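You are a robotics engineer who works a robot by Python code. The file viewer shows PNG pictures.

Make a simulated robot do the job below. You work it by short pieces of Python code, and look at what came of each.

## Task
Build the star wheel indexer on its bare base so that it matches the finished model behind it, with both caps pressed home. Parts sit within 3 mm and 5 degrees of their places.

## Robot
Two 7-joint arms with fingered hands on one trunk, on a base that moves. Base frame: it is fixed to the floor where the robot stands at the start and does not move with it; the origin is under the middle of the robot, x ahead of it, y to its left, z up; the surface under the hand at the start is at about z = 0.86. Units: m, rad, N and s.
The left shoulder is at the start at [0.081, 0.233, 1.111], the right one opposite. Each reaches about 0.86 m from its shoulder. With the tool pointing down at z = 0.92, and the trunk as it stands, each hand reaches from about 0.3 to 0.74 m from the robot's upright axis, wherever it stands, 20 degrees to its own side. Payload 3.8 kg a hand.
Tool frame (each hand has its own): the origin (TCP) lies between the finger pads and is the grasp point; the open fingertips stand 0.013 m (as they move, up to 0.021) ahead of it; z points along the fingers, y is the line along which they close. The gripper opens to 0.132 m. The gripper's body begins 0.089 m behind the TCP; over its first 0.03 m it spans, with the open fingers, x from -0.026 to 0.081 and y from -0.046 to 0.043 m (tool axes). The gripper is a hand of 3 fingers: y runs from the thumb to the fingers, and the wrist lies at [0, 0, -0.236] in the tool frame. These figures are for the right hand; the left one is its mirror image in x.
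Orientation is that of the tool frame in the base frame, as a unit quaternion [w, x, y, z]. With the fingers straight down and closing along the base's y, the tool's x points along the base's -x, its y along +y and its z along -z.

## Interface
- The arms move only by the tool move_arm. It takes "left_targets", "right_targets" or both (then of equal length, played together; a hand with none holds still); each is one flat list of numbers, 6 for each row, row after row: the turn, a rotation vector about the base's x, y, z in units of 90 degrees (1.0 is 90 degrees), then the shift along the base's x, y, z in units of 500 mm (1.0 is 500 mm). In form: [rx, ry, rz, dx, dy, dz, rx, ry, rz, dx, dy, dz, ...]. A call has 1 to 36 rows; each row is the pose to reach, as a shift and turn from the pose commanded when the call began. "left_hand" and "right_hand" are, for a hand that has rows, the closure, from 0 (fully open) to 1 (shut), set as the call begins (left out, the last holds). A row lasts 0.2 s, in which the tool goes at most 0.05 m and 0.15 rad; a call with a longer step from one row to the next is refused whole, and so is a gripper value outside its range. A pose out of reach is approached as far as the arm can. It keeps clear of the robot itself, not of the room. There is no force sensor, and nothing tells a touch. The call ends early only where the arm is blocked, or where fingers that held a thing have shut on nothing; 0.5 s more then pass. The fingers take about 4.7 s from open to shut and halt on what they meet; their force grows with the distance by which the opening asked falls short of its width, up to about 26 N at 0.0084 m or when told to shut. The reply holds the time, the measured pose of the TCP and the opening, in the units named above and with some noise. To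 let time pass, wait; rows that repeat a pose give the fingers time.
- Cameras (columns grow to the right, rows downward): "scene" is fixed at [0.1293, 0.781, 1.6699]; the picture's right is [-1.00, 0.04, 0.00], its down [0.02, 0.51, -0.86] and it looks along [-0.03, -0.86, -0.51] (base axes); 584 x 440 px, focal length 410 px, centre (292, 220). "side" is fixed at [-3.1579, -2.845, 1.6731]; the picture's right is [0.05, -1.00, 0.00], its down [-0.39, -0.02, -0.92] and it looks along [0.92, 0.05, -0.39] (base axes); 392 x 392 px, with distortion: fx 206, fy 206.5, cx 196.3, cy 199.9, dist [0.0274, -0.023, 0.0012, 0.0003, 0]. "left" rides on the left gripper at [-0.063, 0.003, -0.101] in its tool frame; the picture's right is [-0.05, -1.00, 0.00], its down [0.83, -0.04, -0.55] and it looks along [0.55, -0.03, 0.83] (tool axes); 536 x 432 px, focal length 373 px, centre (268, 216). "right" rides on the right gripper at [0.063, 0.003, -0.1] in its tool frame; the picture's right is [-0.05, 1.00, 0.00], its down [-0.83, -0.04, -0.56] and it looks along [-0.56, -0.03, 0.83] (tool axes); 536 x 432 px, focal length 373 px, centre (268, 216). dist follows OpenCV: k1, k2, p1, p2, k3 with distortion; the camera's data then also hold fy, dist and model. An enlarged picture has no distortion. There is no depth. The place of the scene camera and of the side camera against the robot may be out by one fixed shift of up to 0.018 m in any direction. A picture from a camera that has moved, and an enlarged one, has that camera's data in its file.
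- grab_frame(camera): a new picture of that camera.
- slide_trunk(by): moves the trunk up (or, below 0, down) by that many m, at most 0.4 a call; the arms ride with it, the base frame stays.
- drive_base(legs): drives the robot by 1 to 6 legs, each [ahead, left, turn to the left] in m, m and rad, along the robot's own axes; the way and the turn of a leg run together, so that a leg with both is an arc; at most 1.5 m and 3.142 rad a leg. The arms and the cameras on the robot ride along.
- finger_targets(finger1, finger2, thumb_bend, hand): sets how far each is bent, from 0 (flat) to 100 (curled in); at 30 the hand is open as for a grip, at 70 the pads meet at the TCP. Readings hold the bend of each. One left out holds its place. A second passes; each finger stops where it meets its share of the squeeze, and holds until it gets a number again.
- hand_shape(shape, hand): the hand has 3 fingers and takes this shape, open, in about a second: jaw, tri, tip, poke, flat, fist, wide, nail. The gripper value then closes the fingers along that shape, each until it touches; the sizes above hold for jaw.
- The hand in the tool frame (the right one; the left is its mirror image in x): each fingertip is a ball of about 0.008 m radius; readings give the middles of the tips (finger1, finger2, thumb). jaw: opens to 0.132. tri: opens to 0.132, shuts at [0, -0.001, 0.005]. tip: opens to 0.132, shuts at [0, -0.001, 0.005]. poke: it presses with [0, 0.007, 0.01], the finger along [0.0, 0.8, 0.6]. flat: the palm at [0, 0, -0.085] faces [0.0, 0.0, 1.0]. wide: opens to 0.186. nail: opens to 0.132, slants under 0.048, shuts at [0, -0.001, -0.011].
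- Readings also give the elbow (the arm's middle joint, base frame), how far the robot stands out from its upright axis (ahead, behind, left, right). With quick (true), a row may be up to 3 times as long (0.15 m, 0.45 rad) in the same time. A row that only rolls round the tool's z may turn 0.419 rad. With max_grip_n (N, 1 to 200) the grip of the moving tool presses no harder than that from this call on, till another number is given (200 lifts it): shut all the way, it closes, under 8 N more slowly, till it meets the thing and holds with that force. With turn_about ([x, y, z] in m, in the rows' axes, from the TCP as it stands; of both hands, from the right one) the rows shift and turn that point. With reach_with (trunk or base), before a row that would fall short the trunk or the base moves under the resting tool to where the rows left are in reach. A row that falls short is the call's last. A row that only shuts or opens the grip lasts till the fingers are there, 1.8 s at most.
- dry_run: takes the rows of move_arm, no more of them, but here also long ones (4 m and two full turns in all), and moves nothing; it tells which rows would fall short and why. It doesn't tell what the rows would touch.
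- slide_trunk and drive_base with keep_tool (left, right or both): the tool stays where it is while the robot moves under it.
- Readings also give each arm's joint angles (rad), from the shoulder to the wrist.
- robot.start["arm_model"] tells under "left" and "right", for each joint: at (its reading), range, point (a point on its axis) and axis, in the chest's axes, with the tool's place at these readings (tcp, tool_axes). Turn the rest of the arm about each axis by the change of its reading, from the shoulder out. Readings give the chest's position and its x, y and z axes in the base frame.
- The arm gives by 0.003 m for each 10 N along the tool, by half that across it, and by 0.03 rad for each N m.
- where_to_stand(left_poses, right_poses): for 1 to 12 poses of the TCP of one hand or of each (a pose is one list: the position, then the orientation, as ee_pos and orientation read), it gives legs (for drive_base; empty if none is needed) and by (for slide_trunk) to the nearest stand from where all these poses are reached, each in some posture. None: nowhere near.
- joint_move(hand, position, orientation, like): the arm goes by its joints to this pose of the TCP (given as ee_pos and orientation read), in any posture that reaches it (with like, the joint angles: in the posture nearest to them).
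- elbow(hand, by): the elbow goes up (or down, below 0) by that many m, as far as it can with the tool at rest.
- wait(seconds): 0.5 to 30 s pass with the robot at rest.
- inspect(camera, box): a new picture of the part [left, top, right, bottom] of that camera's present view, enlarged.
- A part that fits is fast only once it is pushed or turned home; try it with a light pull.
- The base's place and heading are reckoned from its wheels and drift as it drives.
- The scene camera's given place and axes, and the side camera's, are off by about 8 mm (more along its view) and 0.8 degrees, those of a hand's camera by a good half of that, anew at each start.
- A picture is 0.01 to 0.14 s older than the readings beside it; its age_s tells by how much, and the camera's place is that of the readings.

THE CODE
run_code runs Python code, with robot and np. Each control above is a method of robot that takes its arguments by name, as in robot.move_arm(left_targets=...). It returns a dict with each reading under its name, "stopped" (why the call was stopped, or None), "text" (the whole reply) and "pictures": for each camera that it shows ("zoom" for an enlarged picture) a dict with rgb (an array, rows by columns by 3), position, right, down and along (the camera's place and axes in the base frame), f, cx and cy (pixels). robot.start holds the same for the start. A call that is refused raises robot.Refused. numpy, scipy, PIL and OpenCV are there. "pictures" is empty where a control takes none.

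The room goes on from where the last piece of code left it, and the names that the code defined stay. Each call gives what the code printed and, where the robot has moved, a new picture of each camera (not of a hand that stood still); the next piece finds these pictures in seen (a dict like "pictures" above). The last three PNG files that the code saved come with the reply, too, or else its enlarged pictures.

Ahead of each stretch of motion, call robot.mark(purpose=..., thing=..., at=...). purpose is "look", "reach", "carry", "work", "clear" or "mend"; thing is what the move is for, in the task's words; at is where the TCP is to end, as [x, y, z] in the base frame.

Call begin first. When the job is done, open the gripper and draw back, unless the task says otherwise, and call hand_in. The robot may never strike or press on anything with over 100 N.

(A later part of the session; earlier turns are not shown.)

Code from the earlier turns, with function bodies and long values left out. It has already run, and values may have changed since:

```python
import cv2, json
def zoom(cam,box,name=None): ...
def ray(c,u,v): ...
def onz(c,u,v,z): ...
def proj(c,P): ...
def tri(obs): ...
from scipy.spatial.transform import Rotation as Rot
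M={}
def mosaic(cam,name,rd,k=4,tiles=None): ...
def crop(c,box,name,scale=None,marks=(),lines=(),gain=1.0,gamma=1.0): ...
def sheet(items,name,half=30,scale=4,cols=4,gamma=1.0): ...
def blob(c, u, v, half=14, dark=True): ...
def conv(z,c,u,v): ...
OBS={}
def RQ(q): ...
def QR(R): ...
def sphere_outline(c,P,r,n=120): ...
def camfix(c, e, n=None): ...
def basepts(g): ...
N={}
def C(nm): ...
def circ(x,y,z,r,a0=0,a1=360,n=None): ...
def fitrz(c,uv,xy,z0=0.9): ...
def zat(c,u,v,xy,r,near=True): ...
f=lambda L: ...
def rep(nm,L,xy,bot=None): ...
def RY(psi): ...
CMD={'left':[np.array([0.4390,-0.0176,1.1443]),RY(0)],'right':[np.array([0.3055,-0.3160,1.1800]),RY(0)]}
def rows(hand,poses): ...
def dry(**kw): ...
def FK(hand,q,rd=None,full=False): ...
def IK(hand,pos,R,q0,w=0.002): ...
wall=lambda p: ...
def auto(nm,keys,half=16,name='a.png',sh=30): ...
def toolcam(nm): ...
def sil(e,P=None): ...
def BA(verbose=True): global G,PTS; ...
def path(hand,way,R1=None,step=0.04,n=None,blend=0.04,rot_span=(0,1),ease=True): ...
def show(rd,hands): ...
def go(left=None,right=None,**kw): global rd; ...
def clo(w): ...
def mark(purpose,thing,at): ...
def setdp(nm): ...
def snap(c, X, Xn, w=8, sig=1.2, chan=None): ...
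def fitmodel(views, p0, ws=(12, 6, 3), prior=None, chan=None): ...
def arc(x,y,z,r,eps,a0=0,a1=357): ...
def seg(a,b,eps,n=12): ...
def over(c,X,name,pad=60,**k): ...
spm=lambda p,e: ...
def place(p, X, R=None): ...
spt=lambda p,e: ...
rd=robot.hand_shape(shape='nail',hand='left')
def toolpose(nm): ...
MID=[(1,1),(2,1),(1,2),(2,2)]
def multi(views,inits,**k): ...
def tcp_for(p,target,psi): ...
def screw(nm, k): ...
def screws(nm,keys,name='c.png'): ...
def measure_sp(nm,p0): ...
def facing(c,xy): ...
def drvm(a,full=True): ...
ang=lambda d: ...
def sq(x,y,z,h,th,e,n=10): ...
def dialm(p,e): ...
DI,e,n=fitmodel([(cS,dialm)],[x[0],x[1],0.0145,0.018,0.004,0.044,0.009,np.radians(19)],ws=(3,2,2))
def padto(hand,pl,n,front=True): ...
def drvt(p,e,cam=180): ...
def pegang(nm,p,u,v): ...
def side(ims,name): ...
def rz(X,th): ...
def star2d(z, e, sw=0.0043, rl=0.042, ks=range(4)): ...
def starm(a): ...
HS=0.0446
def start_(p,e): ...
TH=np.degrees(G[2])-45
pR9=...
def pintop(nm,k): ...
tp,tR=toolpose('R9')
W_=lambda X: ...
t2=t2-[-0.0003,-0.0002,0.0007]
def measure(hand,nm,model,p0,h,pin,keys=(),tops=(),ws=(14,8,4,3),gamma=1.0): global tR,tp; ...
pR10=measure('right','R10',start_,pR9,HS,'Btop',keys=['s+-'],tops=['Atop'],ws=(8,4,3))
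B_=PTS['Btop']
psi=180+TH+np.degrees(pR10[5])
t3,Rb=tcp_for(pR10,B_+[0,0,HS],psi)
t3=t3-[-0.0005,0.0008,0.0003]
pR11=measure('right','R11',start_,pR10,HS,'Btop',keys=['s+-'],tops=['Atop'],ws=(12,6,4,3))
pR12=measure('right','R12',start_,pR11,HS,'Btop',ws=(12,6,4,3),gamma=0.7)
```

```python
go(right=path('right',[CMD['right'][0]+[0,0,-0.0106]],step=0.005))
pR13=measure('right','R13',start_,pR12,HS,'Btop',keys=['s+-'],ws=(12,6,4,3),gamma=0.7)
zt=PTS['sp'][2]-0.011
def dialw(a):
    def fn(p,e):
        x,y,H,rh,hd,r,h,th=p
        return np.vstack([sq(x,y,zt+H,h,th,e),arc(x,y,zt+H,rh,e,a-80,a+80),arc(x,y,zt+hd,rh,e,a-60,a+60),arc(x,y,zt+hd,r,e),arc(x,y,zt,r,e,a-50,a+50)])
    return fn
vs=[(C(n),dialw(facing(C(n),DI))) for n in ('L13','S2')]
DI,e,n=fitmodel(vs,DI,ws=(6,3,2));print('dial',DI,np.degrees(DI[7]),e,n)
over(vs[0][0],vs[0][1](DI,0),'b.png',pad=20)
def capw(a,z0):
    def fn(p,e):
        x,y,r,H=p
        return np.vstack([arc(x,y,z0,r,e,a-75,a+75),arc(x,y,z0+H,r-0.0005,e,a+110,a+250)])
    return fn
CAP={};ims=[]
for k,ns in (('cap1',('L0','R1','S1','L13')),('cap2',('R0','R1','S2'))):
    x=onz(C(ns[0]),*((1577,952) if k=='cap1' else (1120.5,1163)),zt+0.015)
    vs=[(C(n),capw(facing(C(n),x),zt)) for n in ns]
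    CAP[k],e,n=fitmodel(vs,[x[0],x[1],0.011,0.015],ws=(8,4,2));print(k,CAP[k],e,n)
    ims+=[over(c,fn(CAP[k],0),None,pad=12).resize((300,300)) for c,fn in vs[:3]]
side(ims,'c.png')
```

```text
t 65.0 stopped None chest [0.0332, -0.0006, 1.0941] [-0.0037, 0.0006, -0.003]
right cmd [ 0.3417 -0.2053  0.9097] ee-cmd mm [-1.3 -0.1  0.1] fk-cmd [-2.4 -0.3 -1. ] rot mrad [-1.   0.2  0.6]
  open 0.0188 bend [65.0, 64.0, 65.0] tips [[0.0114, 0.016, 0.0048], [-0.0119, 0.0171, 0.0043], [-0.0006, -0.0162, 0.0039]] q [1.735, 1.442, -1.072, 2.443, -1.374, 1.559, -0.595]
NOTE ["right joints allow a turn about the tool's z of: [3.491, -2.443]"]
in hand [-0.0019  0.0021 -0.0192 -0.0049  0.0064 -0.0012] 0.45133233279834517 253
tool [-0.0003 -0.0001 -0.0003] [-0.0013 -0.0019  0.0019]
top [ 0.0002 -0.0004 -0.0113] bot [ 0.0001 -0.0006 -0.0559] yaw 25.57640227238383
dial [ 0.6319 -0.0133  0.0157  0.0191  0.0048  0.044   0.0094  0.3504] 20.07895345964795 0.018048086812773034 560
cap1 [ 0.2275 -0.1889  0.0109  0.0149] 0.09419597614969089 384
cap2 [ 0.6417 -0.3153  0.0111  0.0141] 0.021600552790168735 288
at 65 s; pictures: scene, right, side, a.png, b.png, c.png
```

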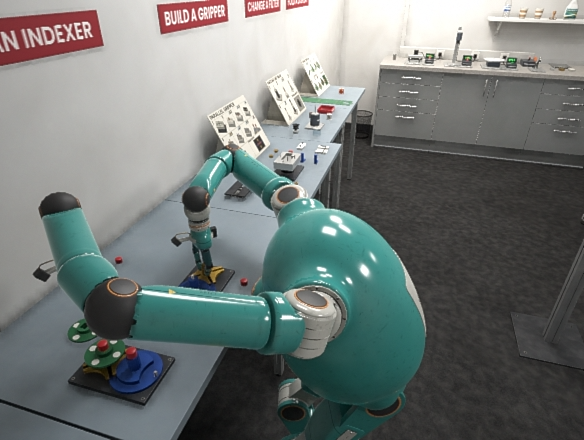

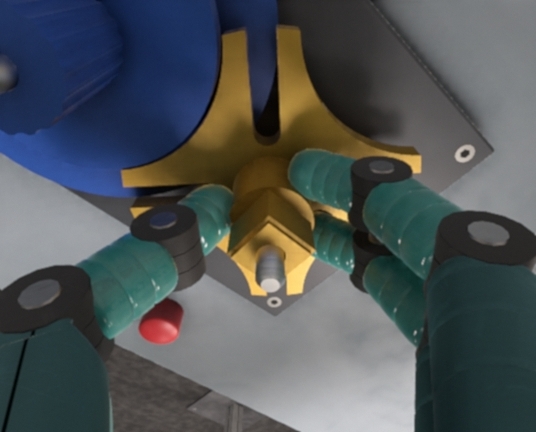

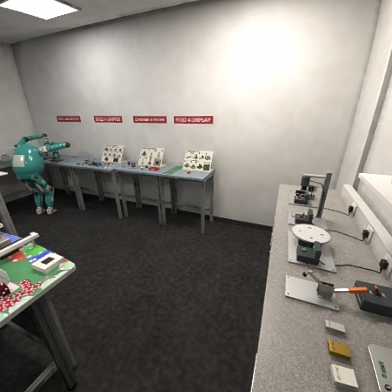

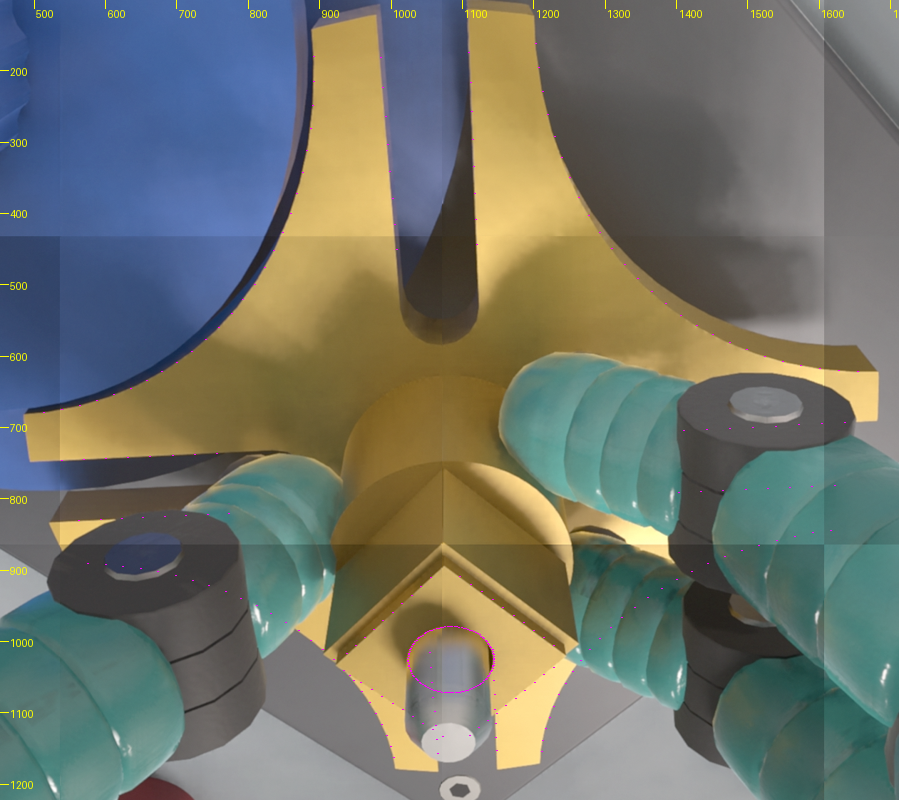

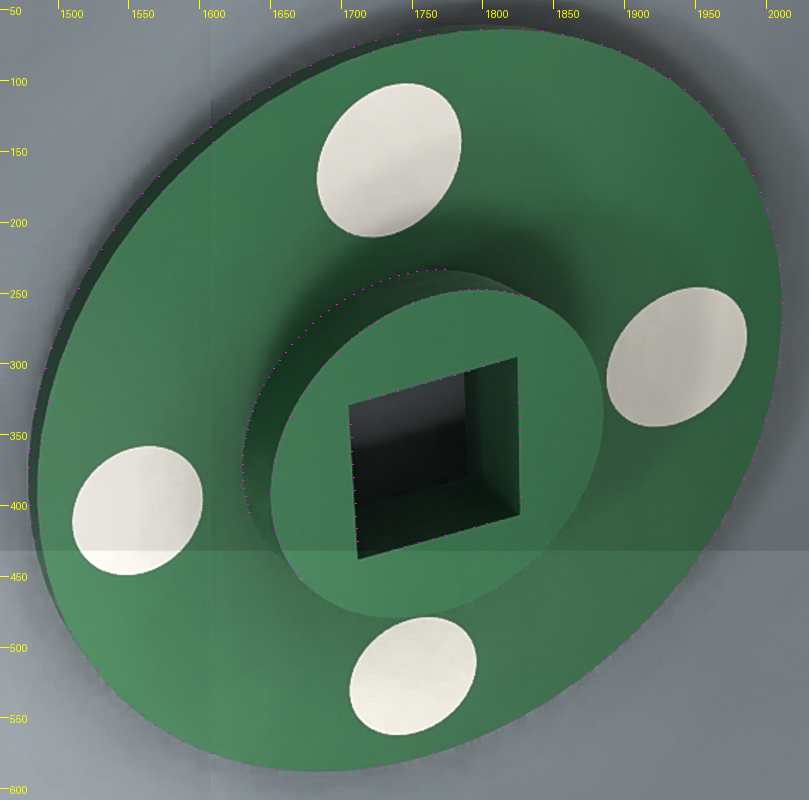

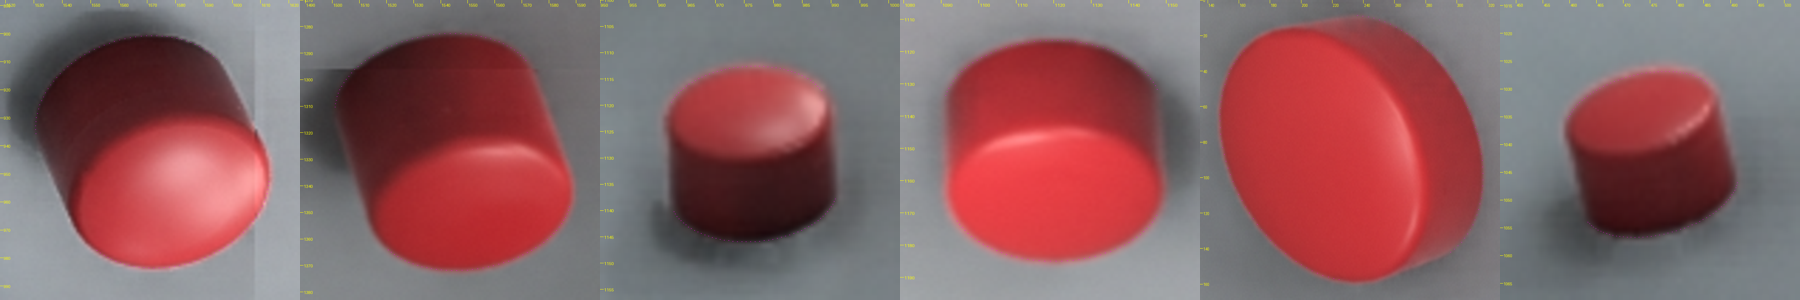

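```python
cur,Rc=CMD['right']
Rk=RY(240); gk=np.array([*CAP['cap2'][:2],0.0])-Rk.apply([0,0.003,0]); gk[2]=0.905
Rl=RY(45); gl=np.array([*DI[:2],0.0])-Rl.apply([0,0.0003,0]); gl[2]=0.895
pr=path('right',[[*cur[:2],0.99],[*gk[:2],0.975],gk],Rk,step=0.038,blend=[0.025,0.05],rot_span=(0.18,0.8))
pl=path('left',[[*gl[:2],0.955],gl],Rl,n=len(pr),blend=0.04)
t=dry(left=pl+[([*gl[:2],0.863],Rl),([*gl[:2],0.95],Rl)],right=pr+[([*gk[:2],0.875],Rk),([*gk[:2],0.95],Rk)]);print(len(pr),t)
if t.startswith('every'):
    mark('clear','star wheel',[*cur[:2],0.97]); go(right=[(cur,Rc)],right_hand=clo(0.040))
    mark('reach','dial',[*gl[:2],0.864]); go(left=pl,right=pr)
```

```text
16 every row is in reach
left fingertips at the last pose, as now bent (base frame): [[0.618, 0.017, 0.962], [0.602, 0.0, 0.961], [0.655, -0.037, 0.962]]
right fingertips at the last pose, as now bent (base frame): [[0.659, -0.311, 0.945], [0.649, -0.333, 0.946], [0.624, -0.305, 0.946]]
t 66.2 stopped None chest [0.0333, -0.0006, 1.0941] [-0.0037, 0.0006, -0.003]
right cmd [ 0.3417 -0.2053  0.9097] ee-cmd mm [-1.3 -0.2  0.4] fk-cmd [-2.1 -0.1 -0.4] rot mrad [-1.   0.2  0.6]
  open 0.0393 bend [58.0, 58.0, 58.0] tips [[0.0123, 0.0281, 0.0054], [-0.0113, 0.0273, 0.0048], [-0.0004, -0.0292, 0.0041]] q [1.737, 1.442, -1.072, 2.442, -1.372, 1.559, -0.595]
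NOTE ["right joints allow a turn about the tool's z of: [3.491, -2.443]"]
t 69.9 stopped None chest [0.0332, -0.0005, 1.0944] [-0.0037, 0.0006, -0.003]
left cmd [ 0.6321 -0.0135  0.895 ] ee-cmd mm [-1.  -0.7  0.7] fk-cmd [-2.5 -0.6 -0.2] rot mrad [ 1.8  0.8 -1.4]
  open 0.0482 bend [59.0, 59.0, 42.0] tips [[-0.0117, 0.0315, -0.012], [0.0121, 0.0305, -0.0101], [0.0, -0.0324, -0.0116]] q [2.112, 0.356, -1.487, 0.686, -1.361, 1.539, -0.014]
right cmd [ 0.6391 -0.3138  0.905 ] ee-cmd mm [-0.8  0.4  1.4] fk-cmd [-2.1  1.   0. ] rot mrad [ 0.7  2.7 -4.4]
  open 0.0398 bend [58.0, 58.0, 58.0] tips [[0.0123, 0.0281, 0.0054], [-0.0113, 0.0273, 0.0048], [-0.0004, -0.0292, 0.0041]] q [1.806, 1.049, -1.143, 1.059, -1.58, 1.667, -2.199]
NOTE ["left joints allow a turn about the tool's z of: [2.967, -2.967]", "right joints allow a turn about the tool's z of: [5.061, -0.698]"]
at 70 s; pictures: scene, right, left, side
```

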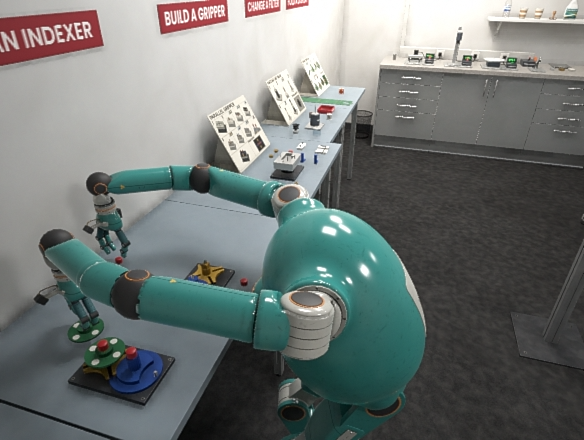

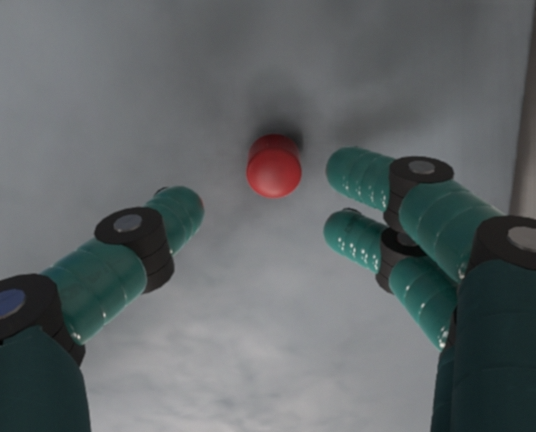

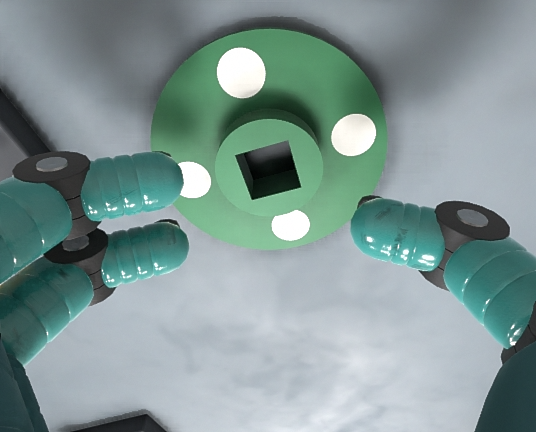

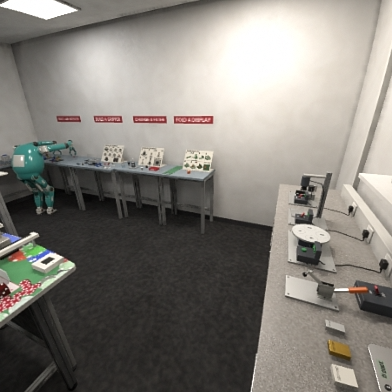

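```python
HD=0.0157
def dialt(p,e):
    q=list(p[:5])+[0]
    return np.vstack([place(p,sq(0,0,0,0.0094,0,e,14)),place(q,np.vstack([arc(0,0,0,0.0191,e,-55,15),arc(0,0,-0.0109,0.044,e,-75,60),arc(0,0,-0.0109,0.044,e,150,225),arc(0,0,-0.0109,0.044,e,151,224)]))])
pL16=measure('left','L16',dialt,[0.0008,0,0.0188,0,0,np.radians(25)],HD,np.array([*DI[:2],zt]),ws=(20,10,5,3))
mosaic('right','R14',rd,tiles=MID);setdp('R14')
HC=0.015
def capt(cam):
    def fn(p,e):
        q=list(p[:5])+[0]
        return place(q,np.vstack([arc(0,0,-HC,0.011,e,cam-75,cam+75),arc(0,0,-0.0008,0.0107,e,cam+100,cam+260)]))
    return fn
tc=toolcam('R14');fn=lambda p,e:place([*p[:3],0,0],np.vstack([arc(0,0,-HC,p[3],e,105,255),arc(0,0,-p[4],p[5],e,280,440)]))
pC,e,n=fitmodel([(tc,fn)],[0,0.0035,0.0298,0.011,0.0008,0.0107],ws=(20,10,5,3),chan=[1,-.5,-.5],prior=lambda p:[(p[3]-0.011)/2e-6,(p[5]-0.0107)/0.0003]);print(pC,e,n)
over(tc,fn(pC,0),'b.png',gamma=0.7)
mosaic('scene','S5',rd,tiles=[(1,2)]);N['S5']=np.zeros(6)
B_=PTS['Btop']
fs=lambda p,e:rz(np.vstack([star2d(-HS+0.0077,e,0.0045,0.0419),sq(0,0,0,0.0081,0,e)]),p[3])+p[:3]
s,e,n=fitmodel([(C('S5'),fs)],[B_[0],B_[1],B_[2]-0.0115,np.radians(TH)],ws=(3,2));print('star',s[:3]-B_,np.degrees(s[3]),e,n)
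over(C('S5'),fs(s,0),'c.png',pad=30)
```

```text
in hand [-0.0009 -0.0006  0.0182  0.003   0.0004  0.435 ] 0.12328309456335475 173
tool [-0.001  -0.0002  0.0001] [0.0007 0.0002 0.0001]
top [ 0.0003 -0.0002  0.0159] bot [ 0.0004 -0.0002  0.0002] yaw 20.080497818248848
[-0.001   0.0038  0.0291  0.011   0.0007  0.0107] 0.022511409591848885 105
star [-0.001   0.0047 -0.0074] 26.19125387256887 0.037797614511184026 171
at 70 s; pictures: a.png, b.png, c.png
```

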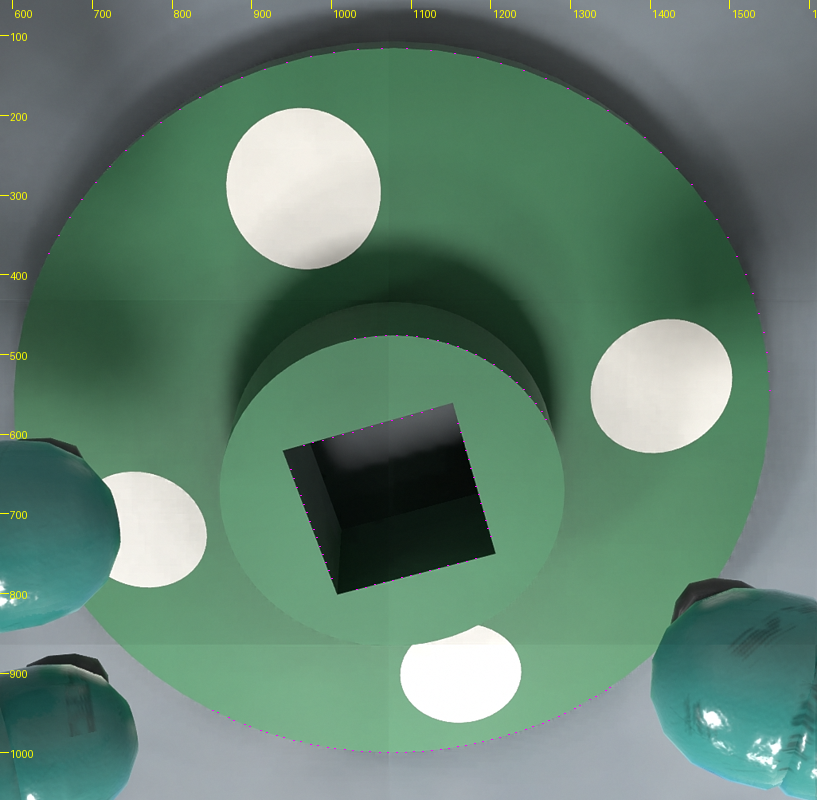

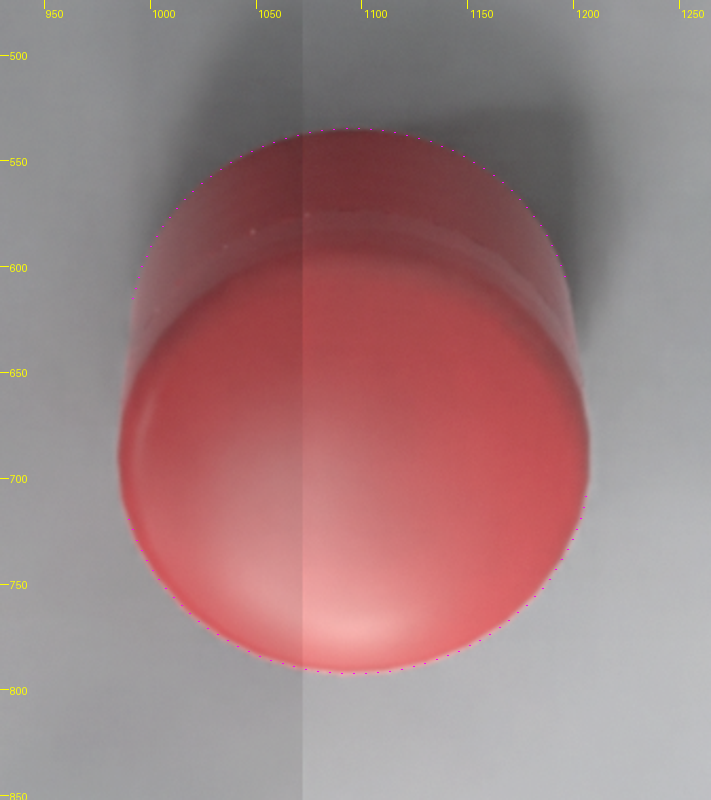

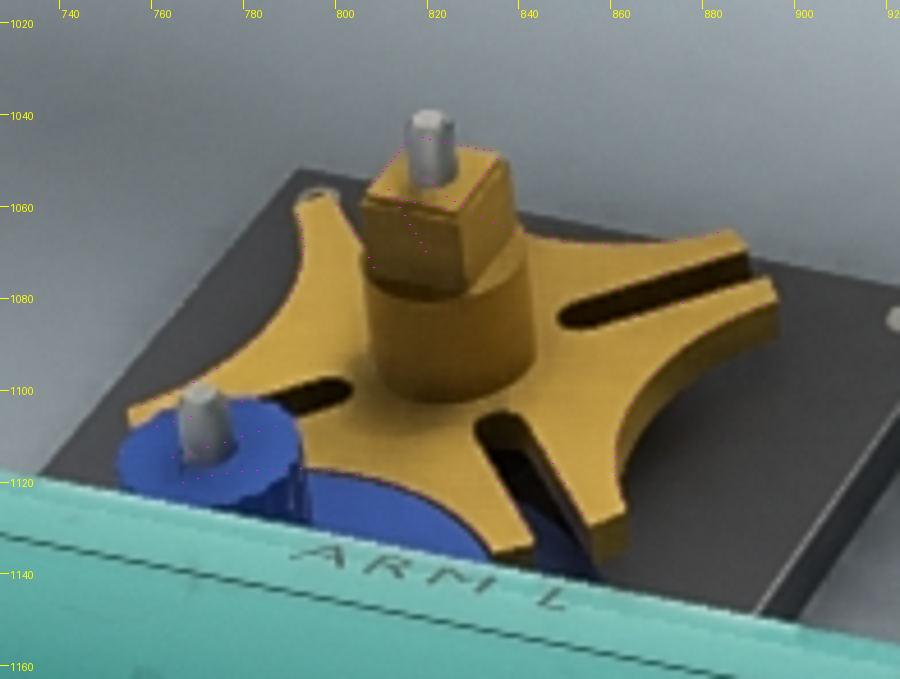

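```python
gl=CMD['left'][0]+Rl.apply([-0.0002,0,0.0308])
mark('reach','dial',gl)
go(left=path('left',[gl],step=0.009))
go(left=[(gl,Rl)],left_hand=1.0,max_grip_n=6)
pL17=measure('left','L17',dialt,[-0.0007,-0.0006,-0.0126,0,0,0.435],HD,np.array([*DI[:2],zt]),ws=(20,10,5,3))
```

```text
t 71.3 stopped None chest [0.0332, -0.0006, 1.0943] [-0.0037, 0.0006, -0.003]
left cmd [ 0.6323 -0.0134  0.8642] ee-cmd mm [-0.5  0.6 -0.3] fk-cmd [-1.9  1.1 -0.6] rot mrad [1.8 0.8 0.5]
  open 0.0482 bend [59.0, 59.0, 42.0] tips [[-0.0117, 0.0315, -0.012], [0.0121, 0.0305, -0.0101], [0.0, -0.0324, -0.0116]] q [2.065, 0.346, -1.499, 0.688, -1.379, 1.494, -0.012]
NOTE ["left joints allow a turn about the tool's z of: [2.967, -2.967]"]
t 72.8 stopped None chest [0.0333, -0.0006, 1.0943] [-0.0037, 0.0006, -0.003]
left cmd [ 0.6323 -0.0134  0.8642] ee-cmd mm [-0.4  0.5 -0.4] fk-cmd [-2.4  0.1 -1. ] rot mrad [1.8 0.8 0.5]
  open 0.0311 bend [66.0, 66.0, 47.0] tips [[-0.0114, 0.0229, -0.0114], [0.0123, 0.0228, -0.011], [-0.0002, -0.0267, -0.0119]] q [2.065, 0.344, -1.499, 0.688, -1.379, 1.494, -0.012]
NOTE ["left joints allow a turn about the tool's z of: [2.967, -2.967]"]
in hand [ 0.0001 -0.0003 -0.013   0.0045 -0.0001  0.4328] 0.10995052420764932 173
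tool [-0.0006  0.0006 -0.0001] [0.001  0.0021 0.0002]
top [-0.0001  0.0002  0.0161] bot [-0.0001  0.0001  0.0004] yaw 20.21471523362977
at 73 s; pictures: scene, left, side, a.png
```

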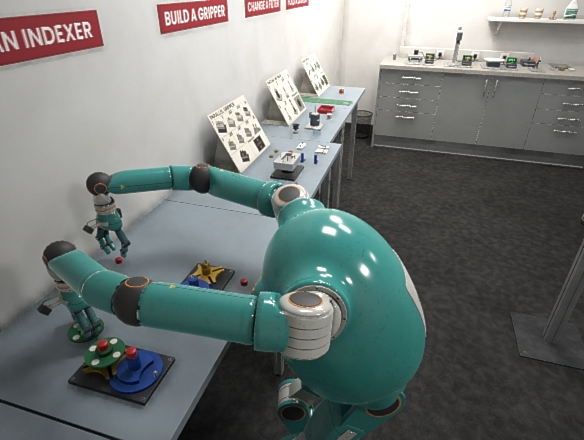

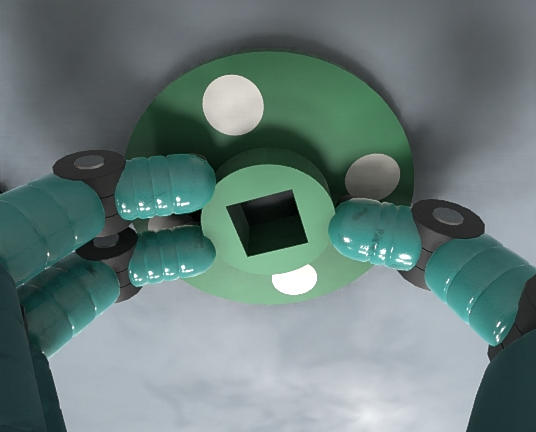

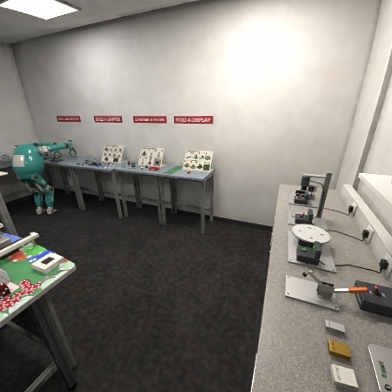

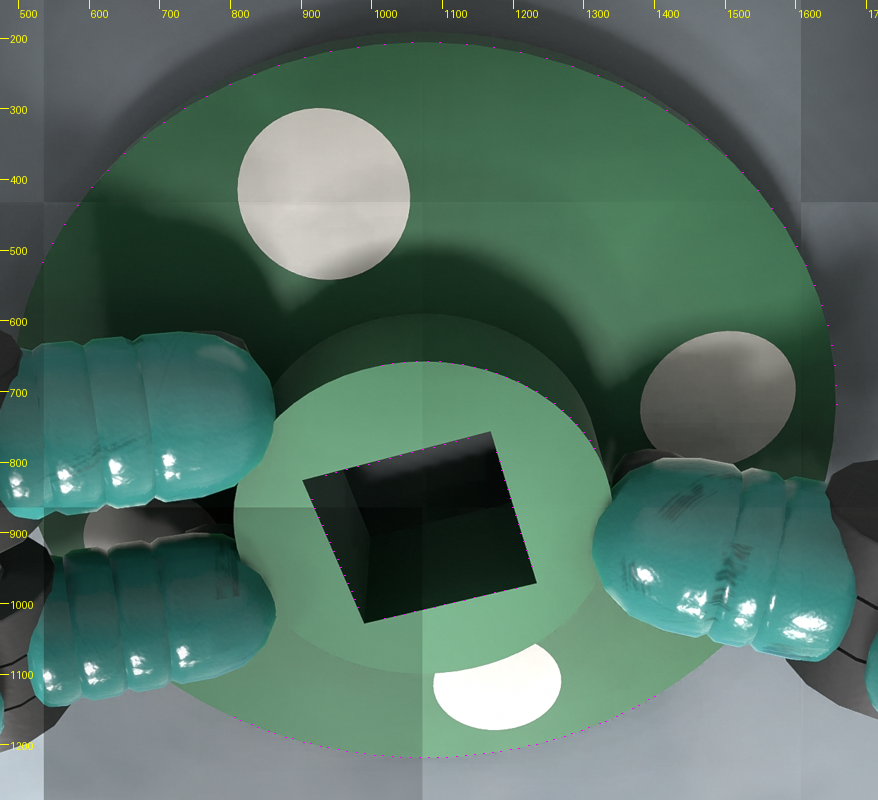

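```python
mark('carry','dial',[*B_[:2],0.916])
go(left=path('left',[gl+[0,0,0.015]],step=0.008))
pL18=measure('left','L18',dialt,pL17,HD,np.array([*DI[:2],zt]),ws=(20,10,5,3))
```

```text
t 73.8 stopped None chest [0.0333, -0.0007, 1.0943] [-0.0037, 0.0006, -0.003]
left cmd [ 0.6323 -0.0134  0.8792] ee-cmd mm [-0.8  0.7  1.3] fk-cmd [-4.  -0.1 -0.9] rot mrad [1.8 0.8 0.5]
  open 0.0302 bend [67.0, 66.0, 48.0] tips [[-0.0118, 0.0225, -0.0109], [0.0118, 0.0222, -0.011], [-0.0002, -0.0267, -0.0119]] q [2.087, 0.356, -1.492, 0.702, -1.372, 1.517, -0.005]
NOTE ["left joints allow a turn about the tool's z of: [2.967, -2.967]"]
in hand [ 0.0001 -0.0005 -0.0128 -0.0027 -0.0089  0.4318] 0.3374549983995226 172
tool [-0.0012  0.0005  0.0002] [0.002  0.0021 0.0004]
top [-0.0005 -0.0001  0.0312] bot [-0.0005  0.0001  0.0155] yaw 20.2842310037838
at 74 s; pictures: scene, left, side, a.png
```

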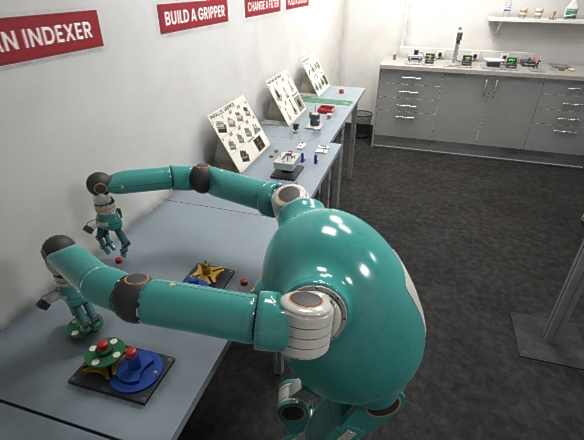

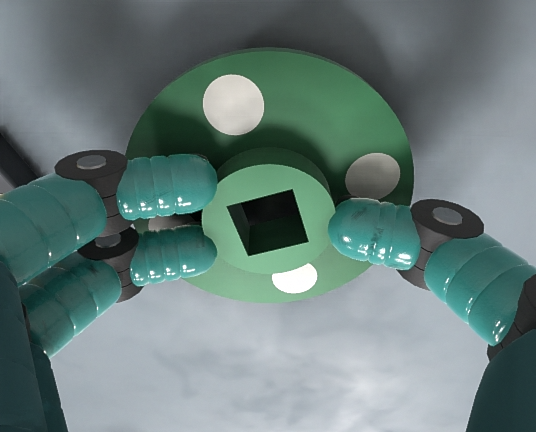

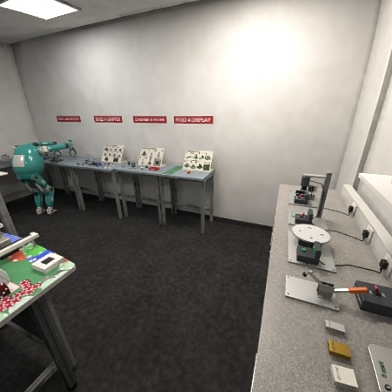

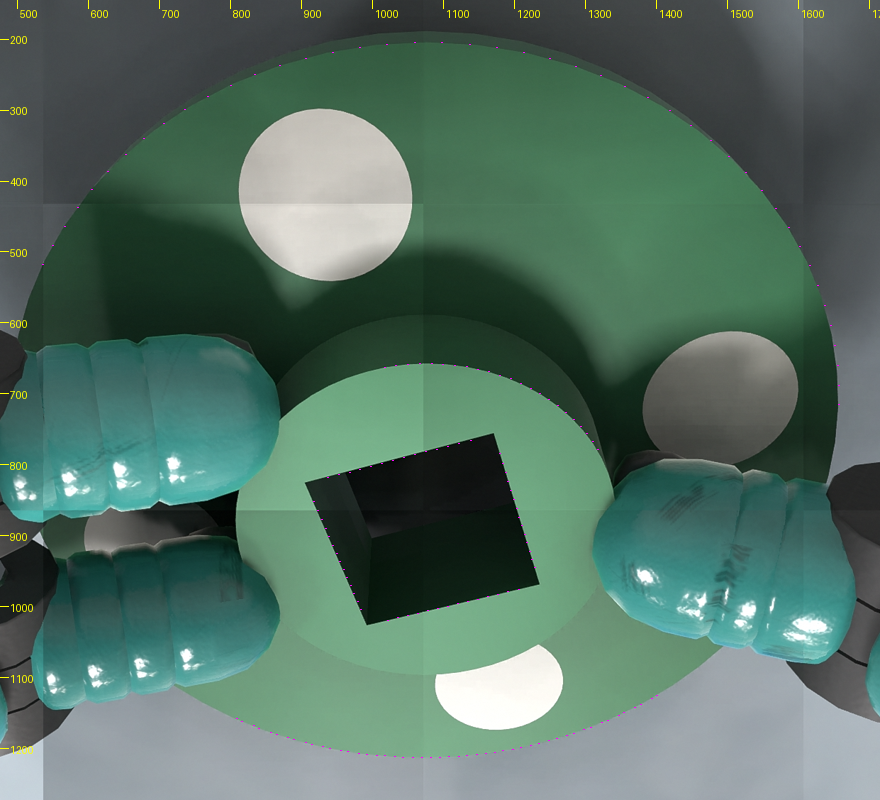

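```python
psi=25.8+np.degrees(pL18[5])
t1,Rb=tcp_for(pL18,B_+[0,0,HD-0.007],psi); t1=t1-[0,0.0005,0.0007]
cur=CMD['left'][0]
pl=path('left',[[cur[0]-0.01,cur[1]-0.012,0.968],[*t1[:2],0.968],t1],Rb,step=0.03,blend=[0.05,0.015],rot_span=(0.12,0.85))
t=dry(left=pl+[(t1-[0,0,0.025],Rb)]);print(len(pl),psi,t, np.array([p for p,R in pl[-5:]])-t1)
if t.startswith('every'):
    go(left=pl)
    pL19=measure('left','L19',dialt,pL18,HD,'Btop',ws=(20,10,5,3),gamma=0.7)
```

```text
20 50.53786139732435 every row is in reach
left fingertips at the last pose, as now bent (base frame): [[0.331, -0.184, 0.922], [0.315, -0.203, 0.922], [0.36, -0.224, 0.923]] [[0.0165 0.0106 0.0328]
 [0.0014 0.0009 0.0261]
 [0.     0.     0.0117]
 [0.     0.     0.0029]
 [0.     0.     0.    ]]
t 78.2 stopped None chest [0.0362, 0.0, 1.0944] [-0.0037, 0.0006, -0.003]
left cmd [ 0.3403 -0.2078  0.9352] ee-cmd mm [-1.5 -0.6  1.5] fk-cmd [ 0.1 -0.5  2.5] rot mrad [ 3.3 -1.6  2.3]
  open 0.0294 bend [67.0, 66.0, 48.0] tips [[-0.0118, 0.0225, -0.0109], [0.0111, 0.0215, -0.0106], [-0.0002, -0.0267, -0.0119]] q [2.381, 0.15, -1.422, 1.391, -1.237, 1.44, 1.035]
NOTE ["left joints allow a turn about the tool's z of: [4.014, -2.443]"]
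in hand [ 0.0002 -0.0007 -0.0124  0.0059 -0.0339  0.4331] 0.18682004285653198 170
tool [-0.0002 -0.0003  0.0008] [-0.0001 -0.0017  0.0011]
top [-0.0001 -0.001   0.0084] bot [ 0.0003 -0.0008 -0.0073] yaw 25.7861828616381
at 78 s; pictures: scene, left, side, a.png
```

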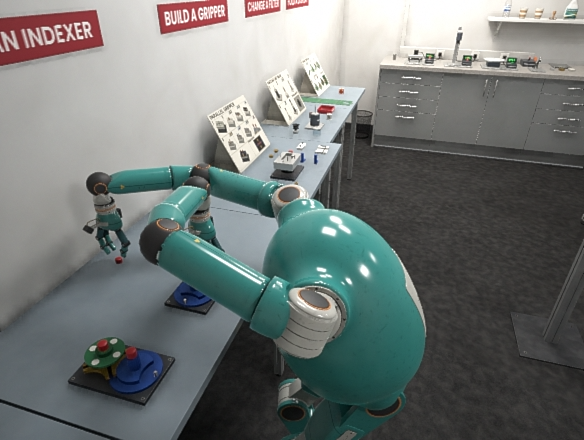

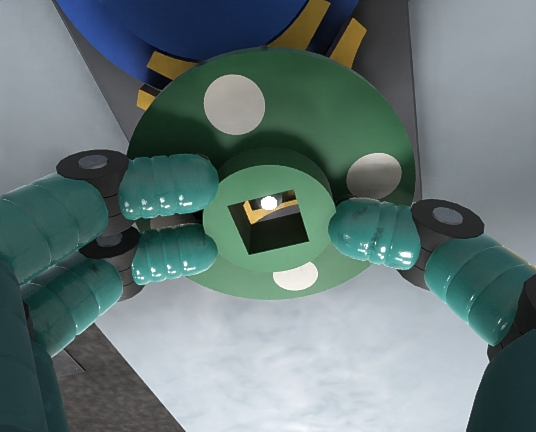

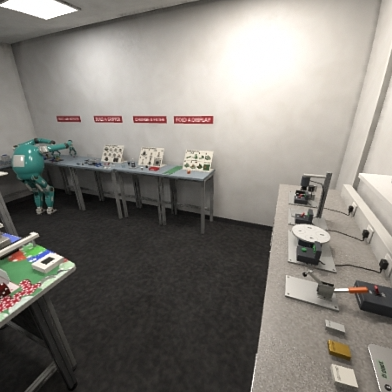

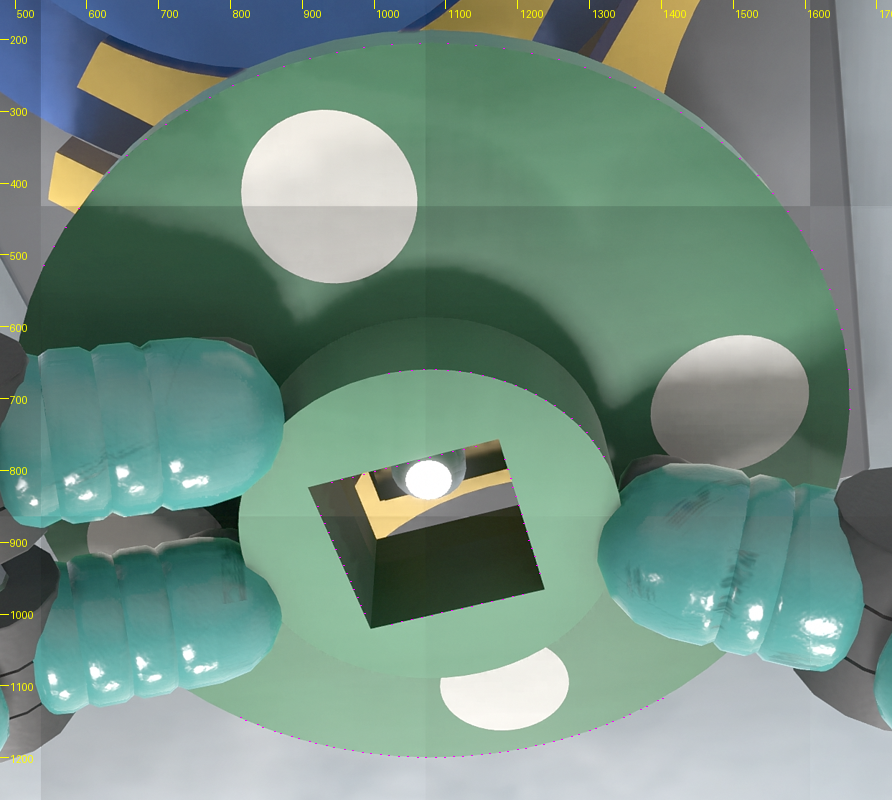

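```python
OBS['L19','Btop']=tuple(blob(M['L19'],1076,813,half=40,dark=False)) if blob(M['L19'],1076,813,half=40,dark=False) is not None else (1076,813.3)
BA(False); it=pintop('L19','Btop'); BA(False); print(OBS['L19','Btop'])
c=C('L19');B_=PTS['Btop'];tp,tR=toolpose('L19')
X0=rz(star2d(-HS+0.0077,0,0.0045,0.0419),np.radians(25.8))+B_+[0,0,-0.0115]
import matplotlib.path as mp
poly=mp.Path(proj(c,tp+tR.apply(place(pL19,circ(0,0,-0.013,0.047)))))
vis=~poly.contains_points(proj(c,X0));print(vis.sum())
fs=lambda p,e:np.vstack([rz(star2d(-HS+0.0077,e,0.0045,0.0419),p[3])[vis],arc(0,0,0.0115,0.0024,e)[::4]])+p[:3]
s,e,n=fitmodel([(c,fs)],[B_[0],B_[1],B_[2]-0.0115,np.radians(25.8)],ws=(8,4,2));print('star',s[:3]-B_,np.degrees(s[3]),e,n)
over(c,[fs(s,0),rz(sq(0,0,0,0.0081,0,0,40),s[3])+s[:3]],'a.png',pad=100)
W=tp+tR.apply(place(pL19,np.array([[0,0,0],[0,0,-HD],[1,0,0]])))-s[:3];print(W[:2],ang(W[2]-W[0])%90,'tool',tp-CMD['left'][0])
```

```text
(np.float64(1076.328658058099), np.float64(813.5261303444139))
Traceback (most recent call last):
  File "code67", line 6, in <module>
    import matplotlib.path as mp
ModuleNotFoundError: No module named 'matplotlib'
at 78 s; pictures: none, as the robot has not moved
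```

```python
poly=proj(c,tp+tR.apply(place(pL19,circ(0,0,-0.013,0.047)))).astype(np.float32)
vis=np.array([cv2.pointPolygonTest(poly,(float(u),float(v)),False)<0 for u,v in proj(c,X0)]);print(vis.sum())
fs=lambda p,e:np.vstack([rz(star2d(-HS+0.0077,e,0.0045,0.0419),p[3])[vis],arc(0,0,0.0115,0.0024,e)[::4]])+p[:3]
s,e,n=fitmodel([(c,fs)],[B_[0],B_[1],B_[2]-0.0115,np.radians(25.8)],ws=(8,4,2));print('star',s[:3]-B_,np.degrees(s[3]),e,n)
over(c,[fs(s,0),rz(sq(0,0,0,0.0081,0,0,40),s[3])+s[:3]],'a.png',pad=100)
W=tp+tR.apply(place(pL19,np.array([[0,0,0],[0,0,-HD],[1,0,0]])))-s[:3];print(W[:2],ang(W[2]-W[0])%90,'tool',tp-CMD['left'][0])
```

```text
21
star [-0.     -0.0001 -0.0117] 25.94439658104009 0.4491467606543407 46
[[-0.0007 -0.0012  0.0205]
 [-0.0003 -0.001   0.0048]] 25.781400701668304 tool [-0.0008 -0.0006  0.0011]
at 78 s; pictures: a.png
```

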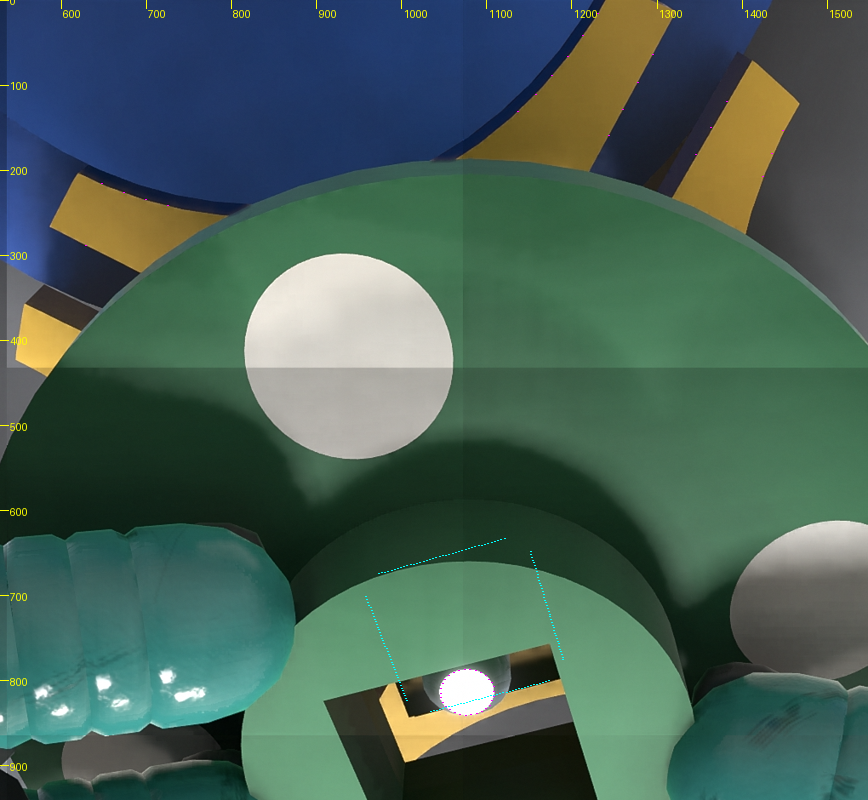

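```python
SQ=s[:3].copy();psi=25.94+np.degrees(pL19[5])
t2,Rb=tcp_for(pL19,SQ+[0,0,HD+0.0003],psi); t2=t2-[-0.0003,0.0,0.0009]
go(left=path('left',[t2],Rb,n=3))
def bright_top(nm,k):
    q=blob(M[nm],*proj(C(nm),PTS[k]),half=60,dark=False)
    if q is not None: OBS[nm,k]=tuple(q);BA(False)
    it=pintop(nm,k);BA(False);sheet(it,'c.png',half=60,scale=3,cols=1)
def report(nm,p,h,ref):
    global tp,tR
    hand=M[nm]['cam'];tp,tR=toolpose(nm)
    W=tp+tR.apply(place(p,np.array([[0,0,0],[0,0,-h],[1,0,0]])))-ref
    print('=> top',W[0],'bot',W[1],'yaw',ang(W[2]-W[0])%90,'tool',tp-CMD[hand][0]);return W
pL20=measure('left','L20',dialt,pL19,HD,None,ws=(12,6,3),gamma=0.7);bright_top('L20','Btop');W=report('L20',pL20,HD,PTS['Btop']+[0,0,-0.0117])
```

```text
t 79.0 stopped None chest [0.0362, -0.0001, 1.0944] [-0.0037, 0.0006, -0.003]
left cmd [ 0.3402 -0.2073  0.9309] ee-cmd mm [-0.3  0.1  3. ] fk-cmd [-0.4 -0.2  2.6] rot mrad [ 1.5 -5.  -3.3]
  open 0.0292 bend [67.0, 66.0, 48.0] tips [[-0.0118, 0.0225, -0.0109], [0.0111, 0.0215, -0.0106], [-0.0002, -0.0267, -0.0119]] q [2.363, 0.162, -1.421, 1.405, -1.237, 1.422, 1.031]
NOTE ["left joints allow a turn about the tool's z of: [4.014, -2.443]"]
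in hand [ 0.0003 -0.0006 -0.0124  0.0067 -0.0365  0.4295] 0.09325807698437016 171
tool [-0.0004  0.0005  0.0013] [-0.0001 -0.0056 -0.0049]
=> top [-0.0006 -0.0001  0.0169] bot [-0.0005 -0.0001  0.0012] yaw 25.8642076277606 tool [-0.0007  0.0001  0.0017]
at 79 s; pictures: scene, left, side, a.png, c.png
```

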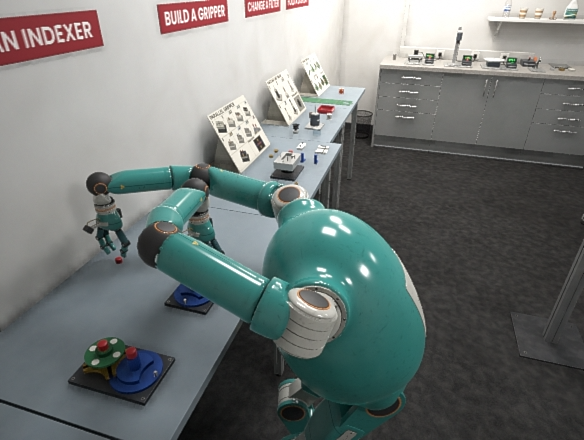

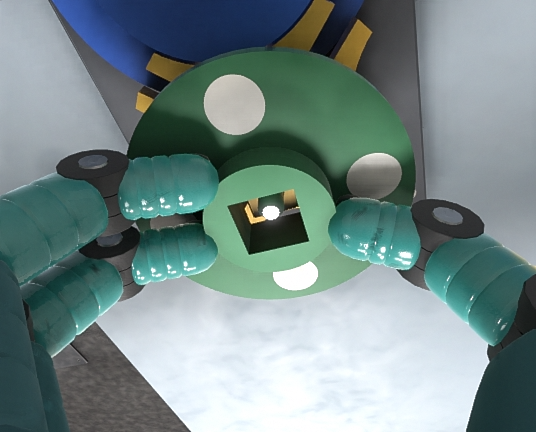

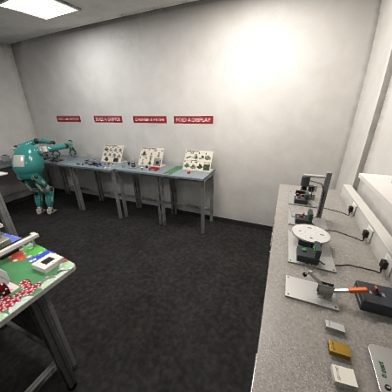

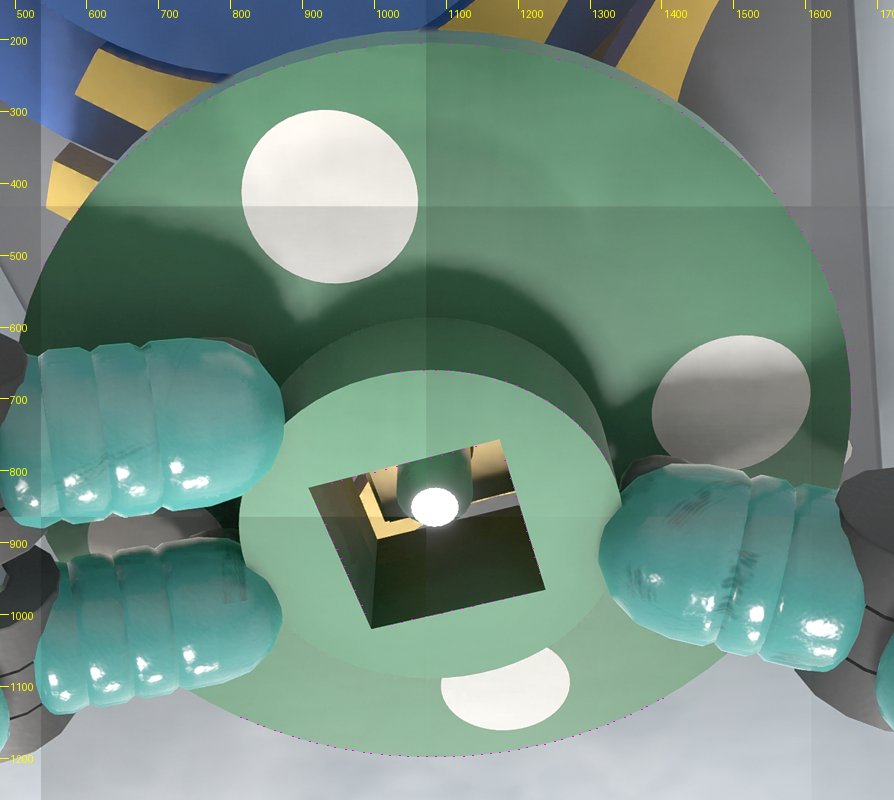

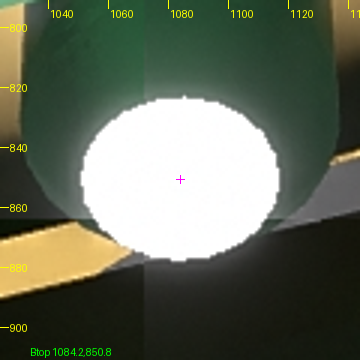

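```python
t3=CMD['left'][0]+[0.0004,0.0001,0]
go(left=[(t3+[0,0,dz],Rb) for dz in (-0.001,-0.003,-0.005,-0.008)])
pL21=measure('left','L21',dialt,pL20,HD,None,ws=(12,6,3),gamma=0.7);bright_top('L21','Btop');W=report('L21',pL21,HD,PTS['Btop']+[0,0,-0.0117])
```

```text
t 80.2 stopped None chest [0.0361, 0.0001, 1.0944] [-0.0037, 0.0006, -0.003]
left cmd [ 0.3406 -0.2072  0.9229] ee-cmd mm [-0.3  0.4  0.5] fk-cmd [2.  0.3 1.8] rot mrad [ 1.5 -5.  -3.3]
  open 0.0293 bend [67.0, 66.0, 48.0] tips [[-0.0118, 0.0225, -0.0109], [0.0111, 0.0215, -0.0106], [-0.0002, -0.0267, -0.0119]] q [2.349, 0.159, -1.433, 1.405, -1.25, 1.41, 1.03]
NOTE ["left joints allow a turn about the tool's z of: [4.014, -2.443]"]
in hand [ 0.0004 -0.0005 -0.0123  0.0021 -0.0229  0.4319] 0.12260576179830726 171
tool [0.0001 0.0003 0.0003] [ 0.0003 -0.0043 -0.0039]
=> top [ 0.0007 -0.0001  0.0076] bot [ 0.0007 -0.0002 -0.0081] yaw 25.791491171661022 tool [ 0.0004 -0.      0.0004]
at 80 s; pictures: scene, left, side, a.png, c.png
```

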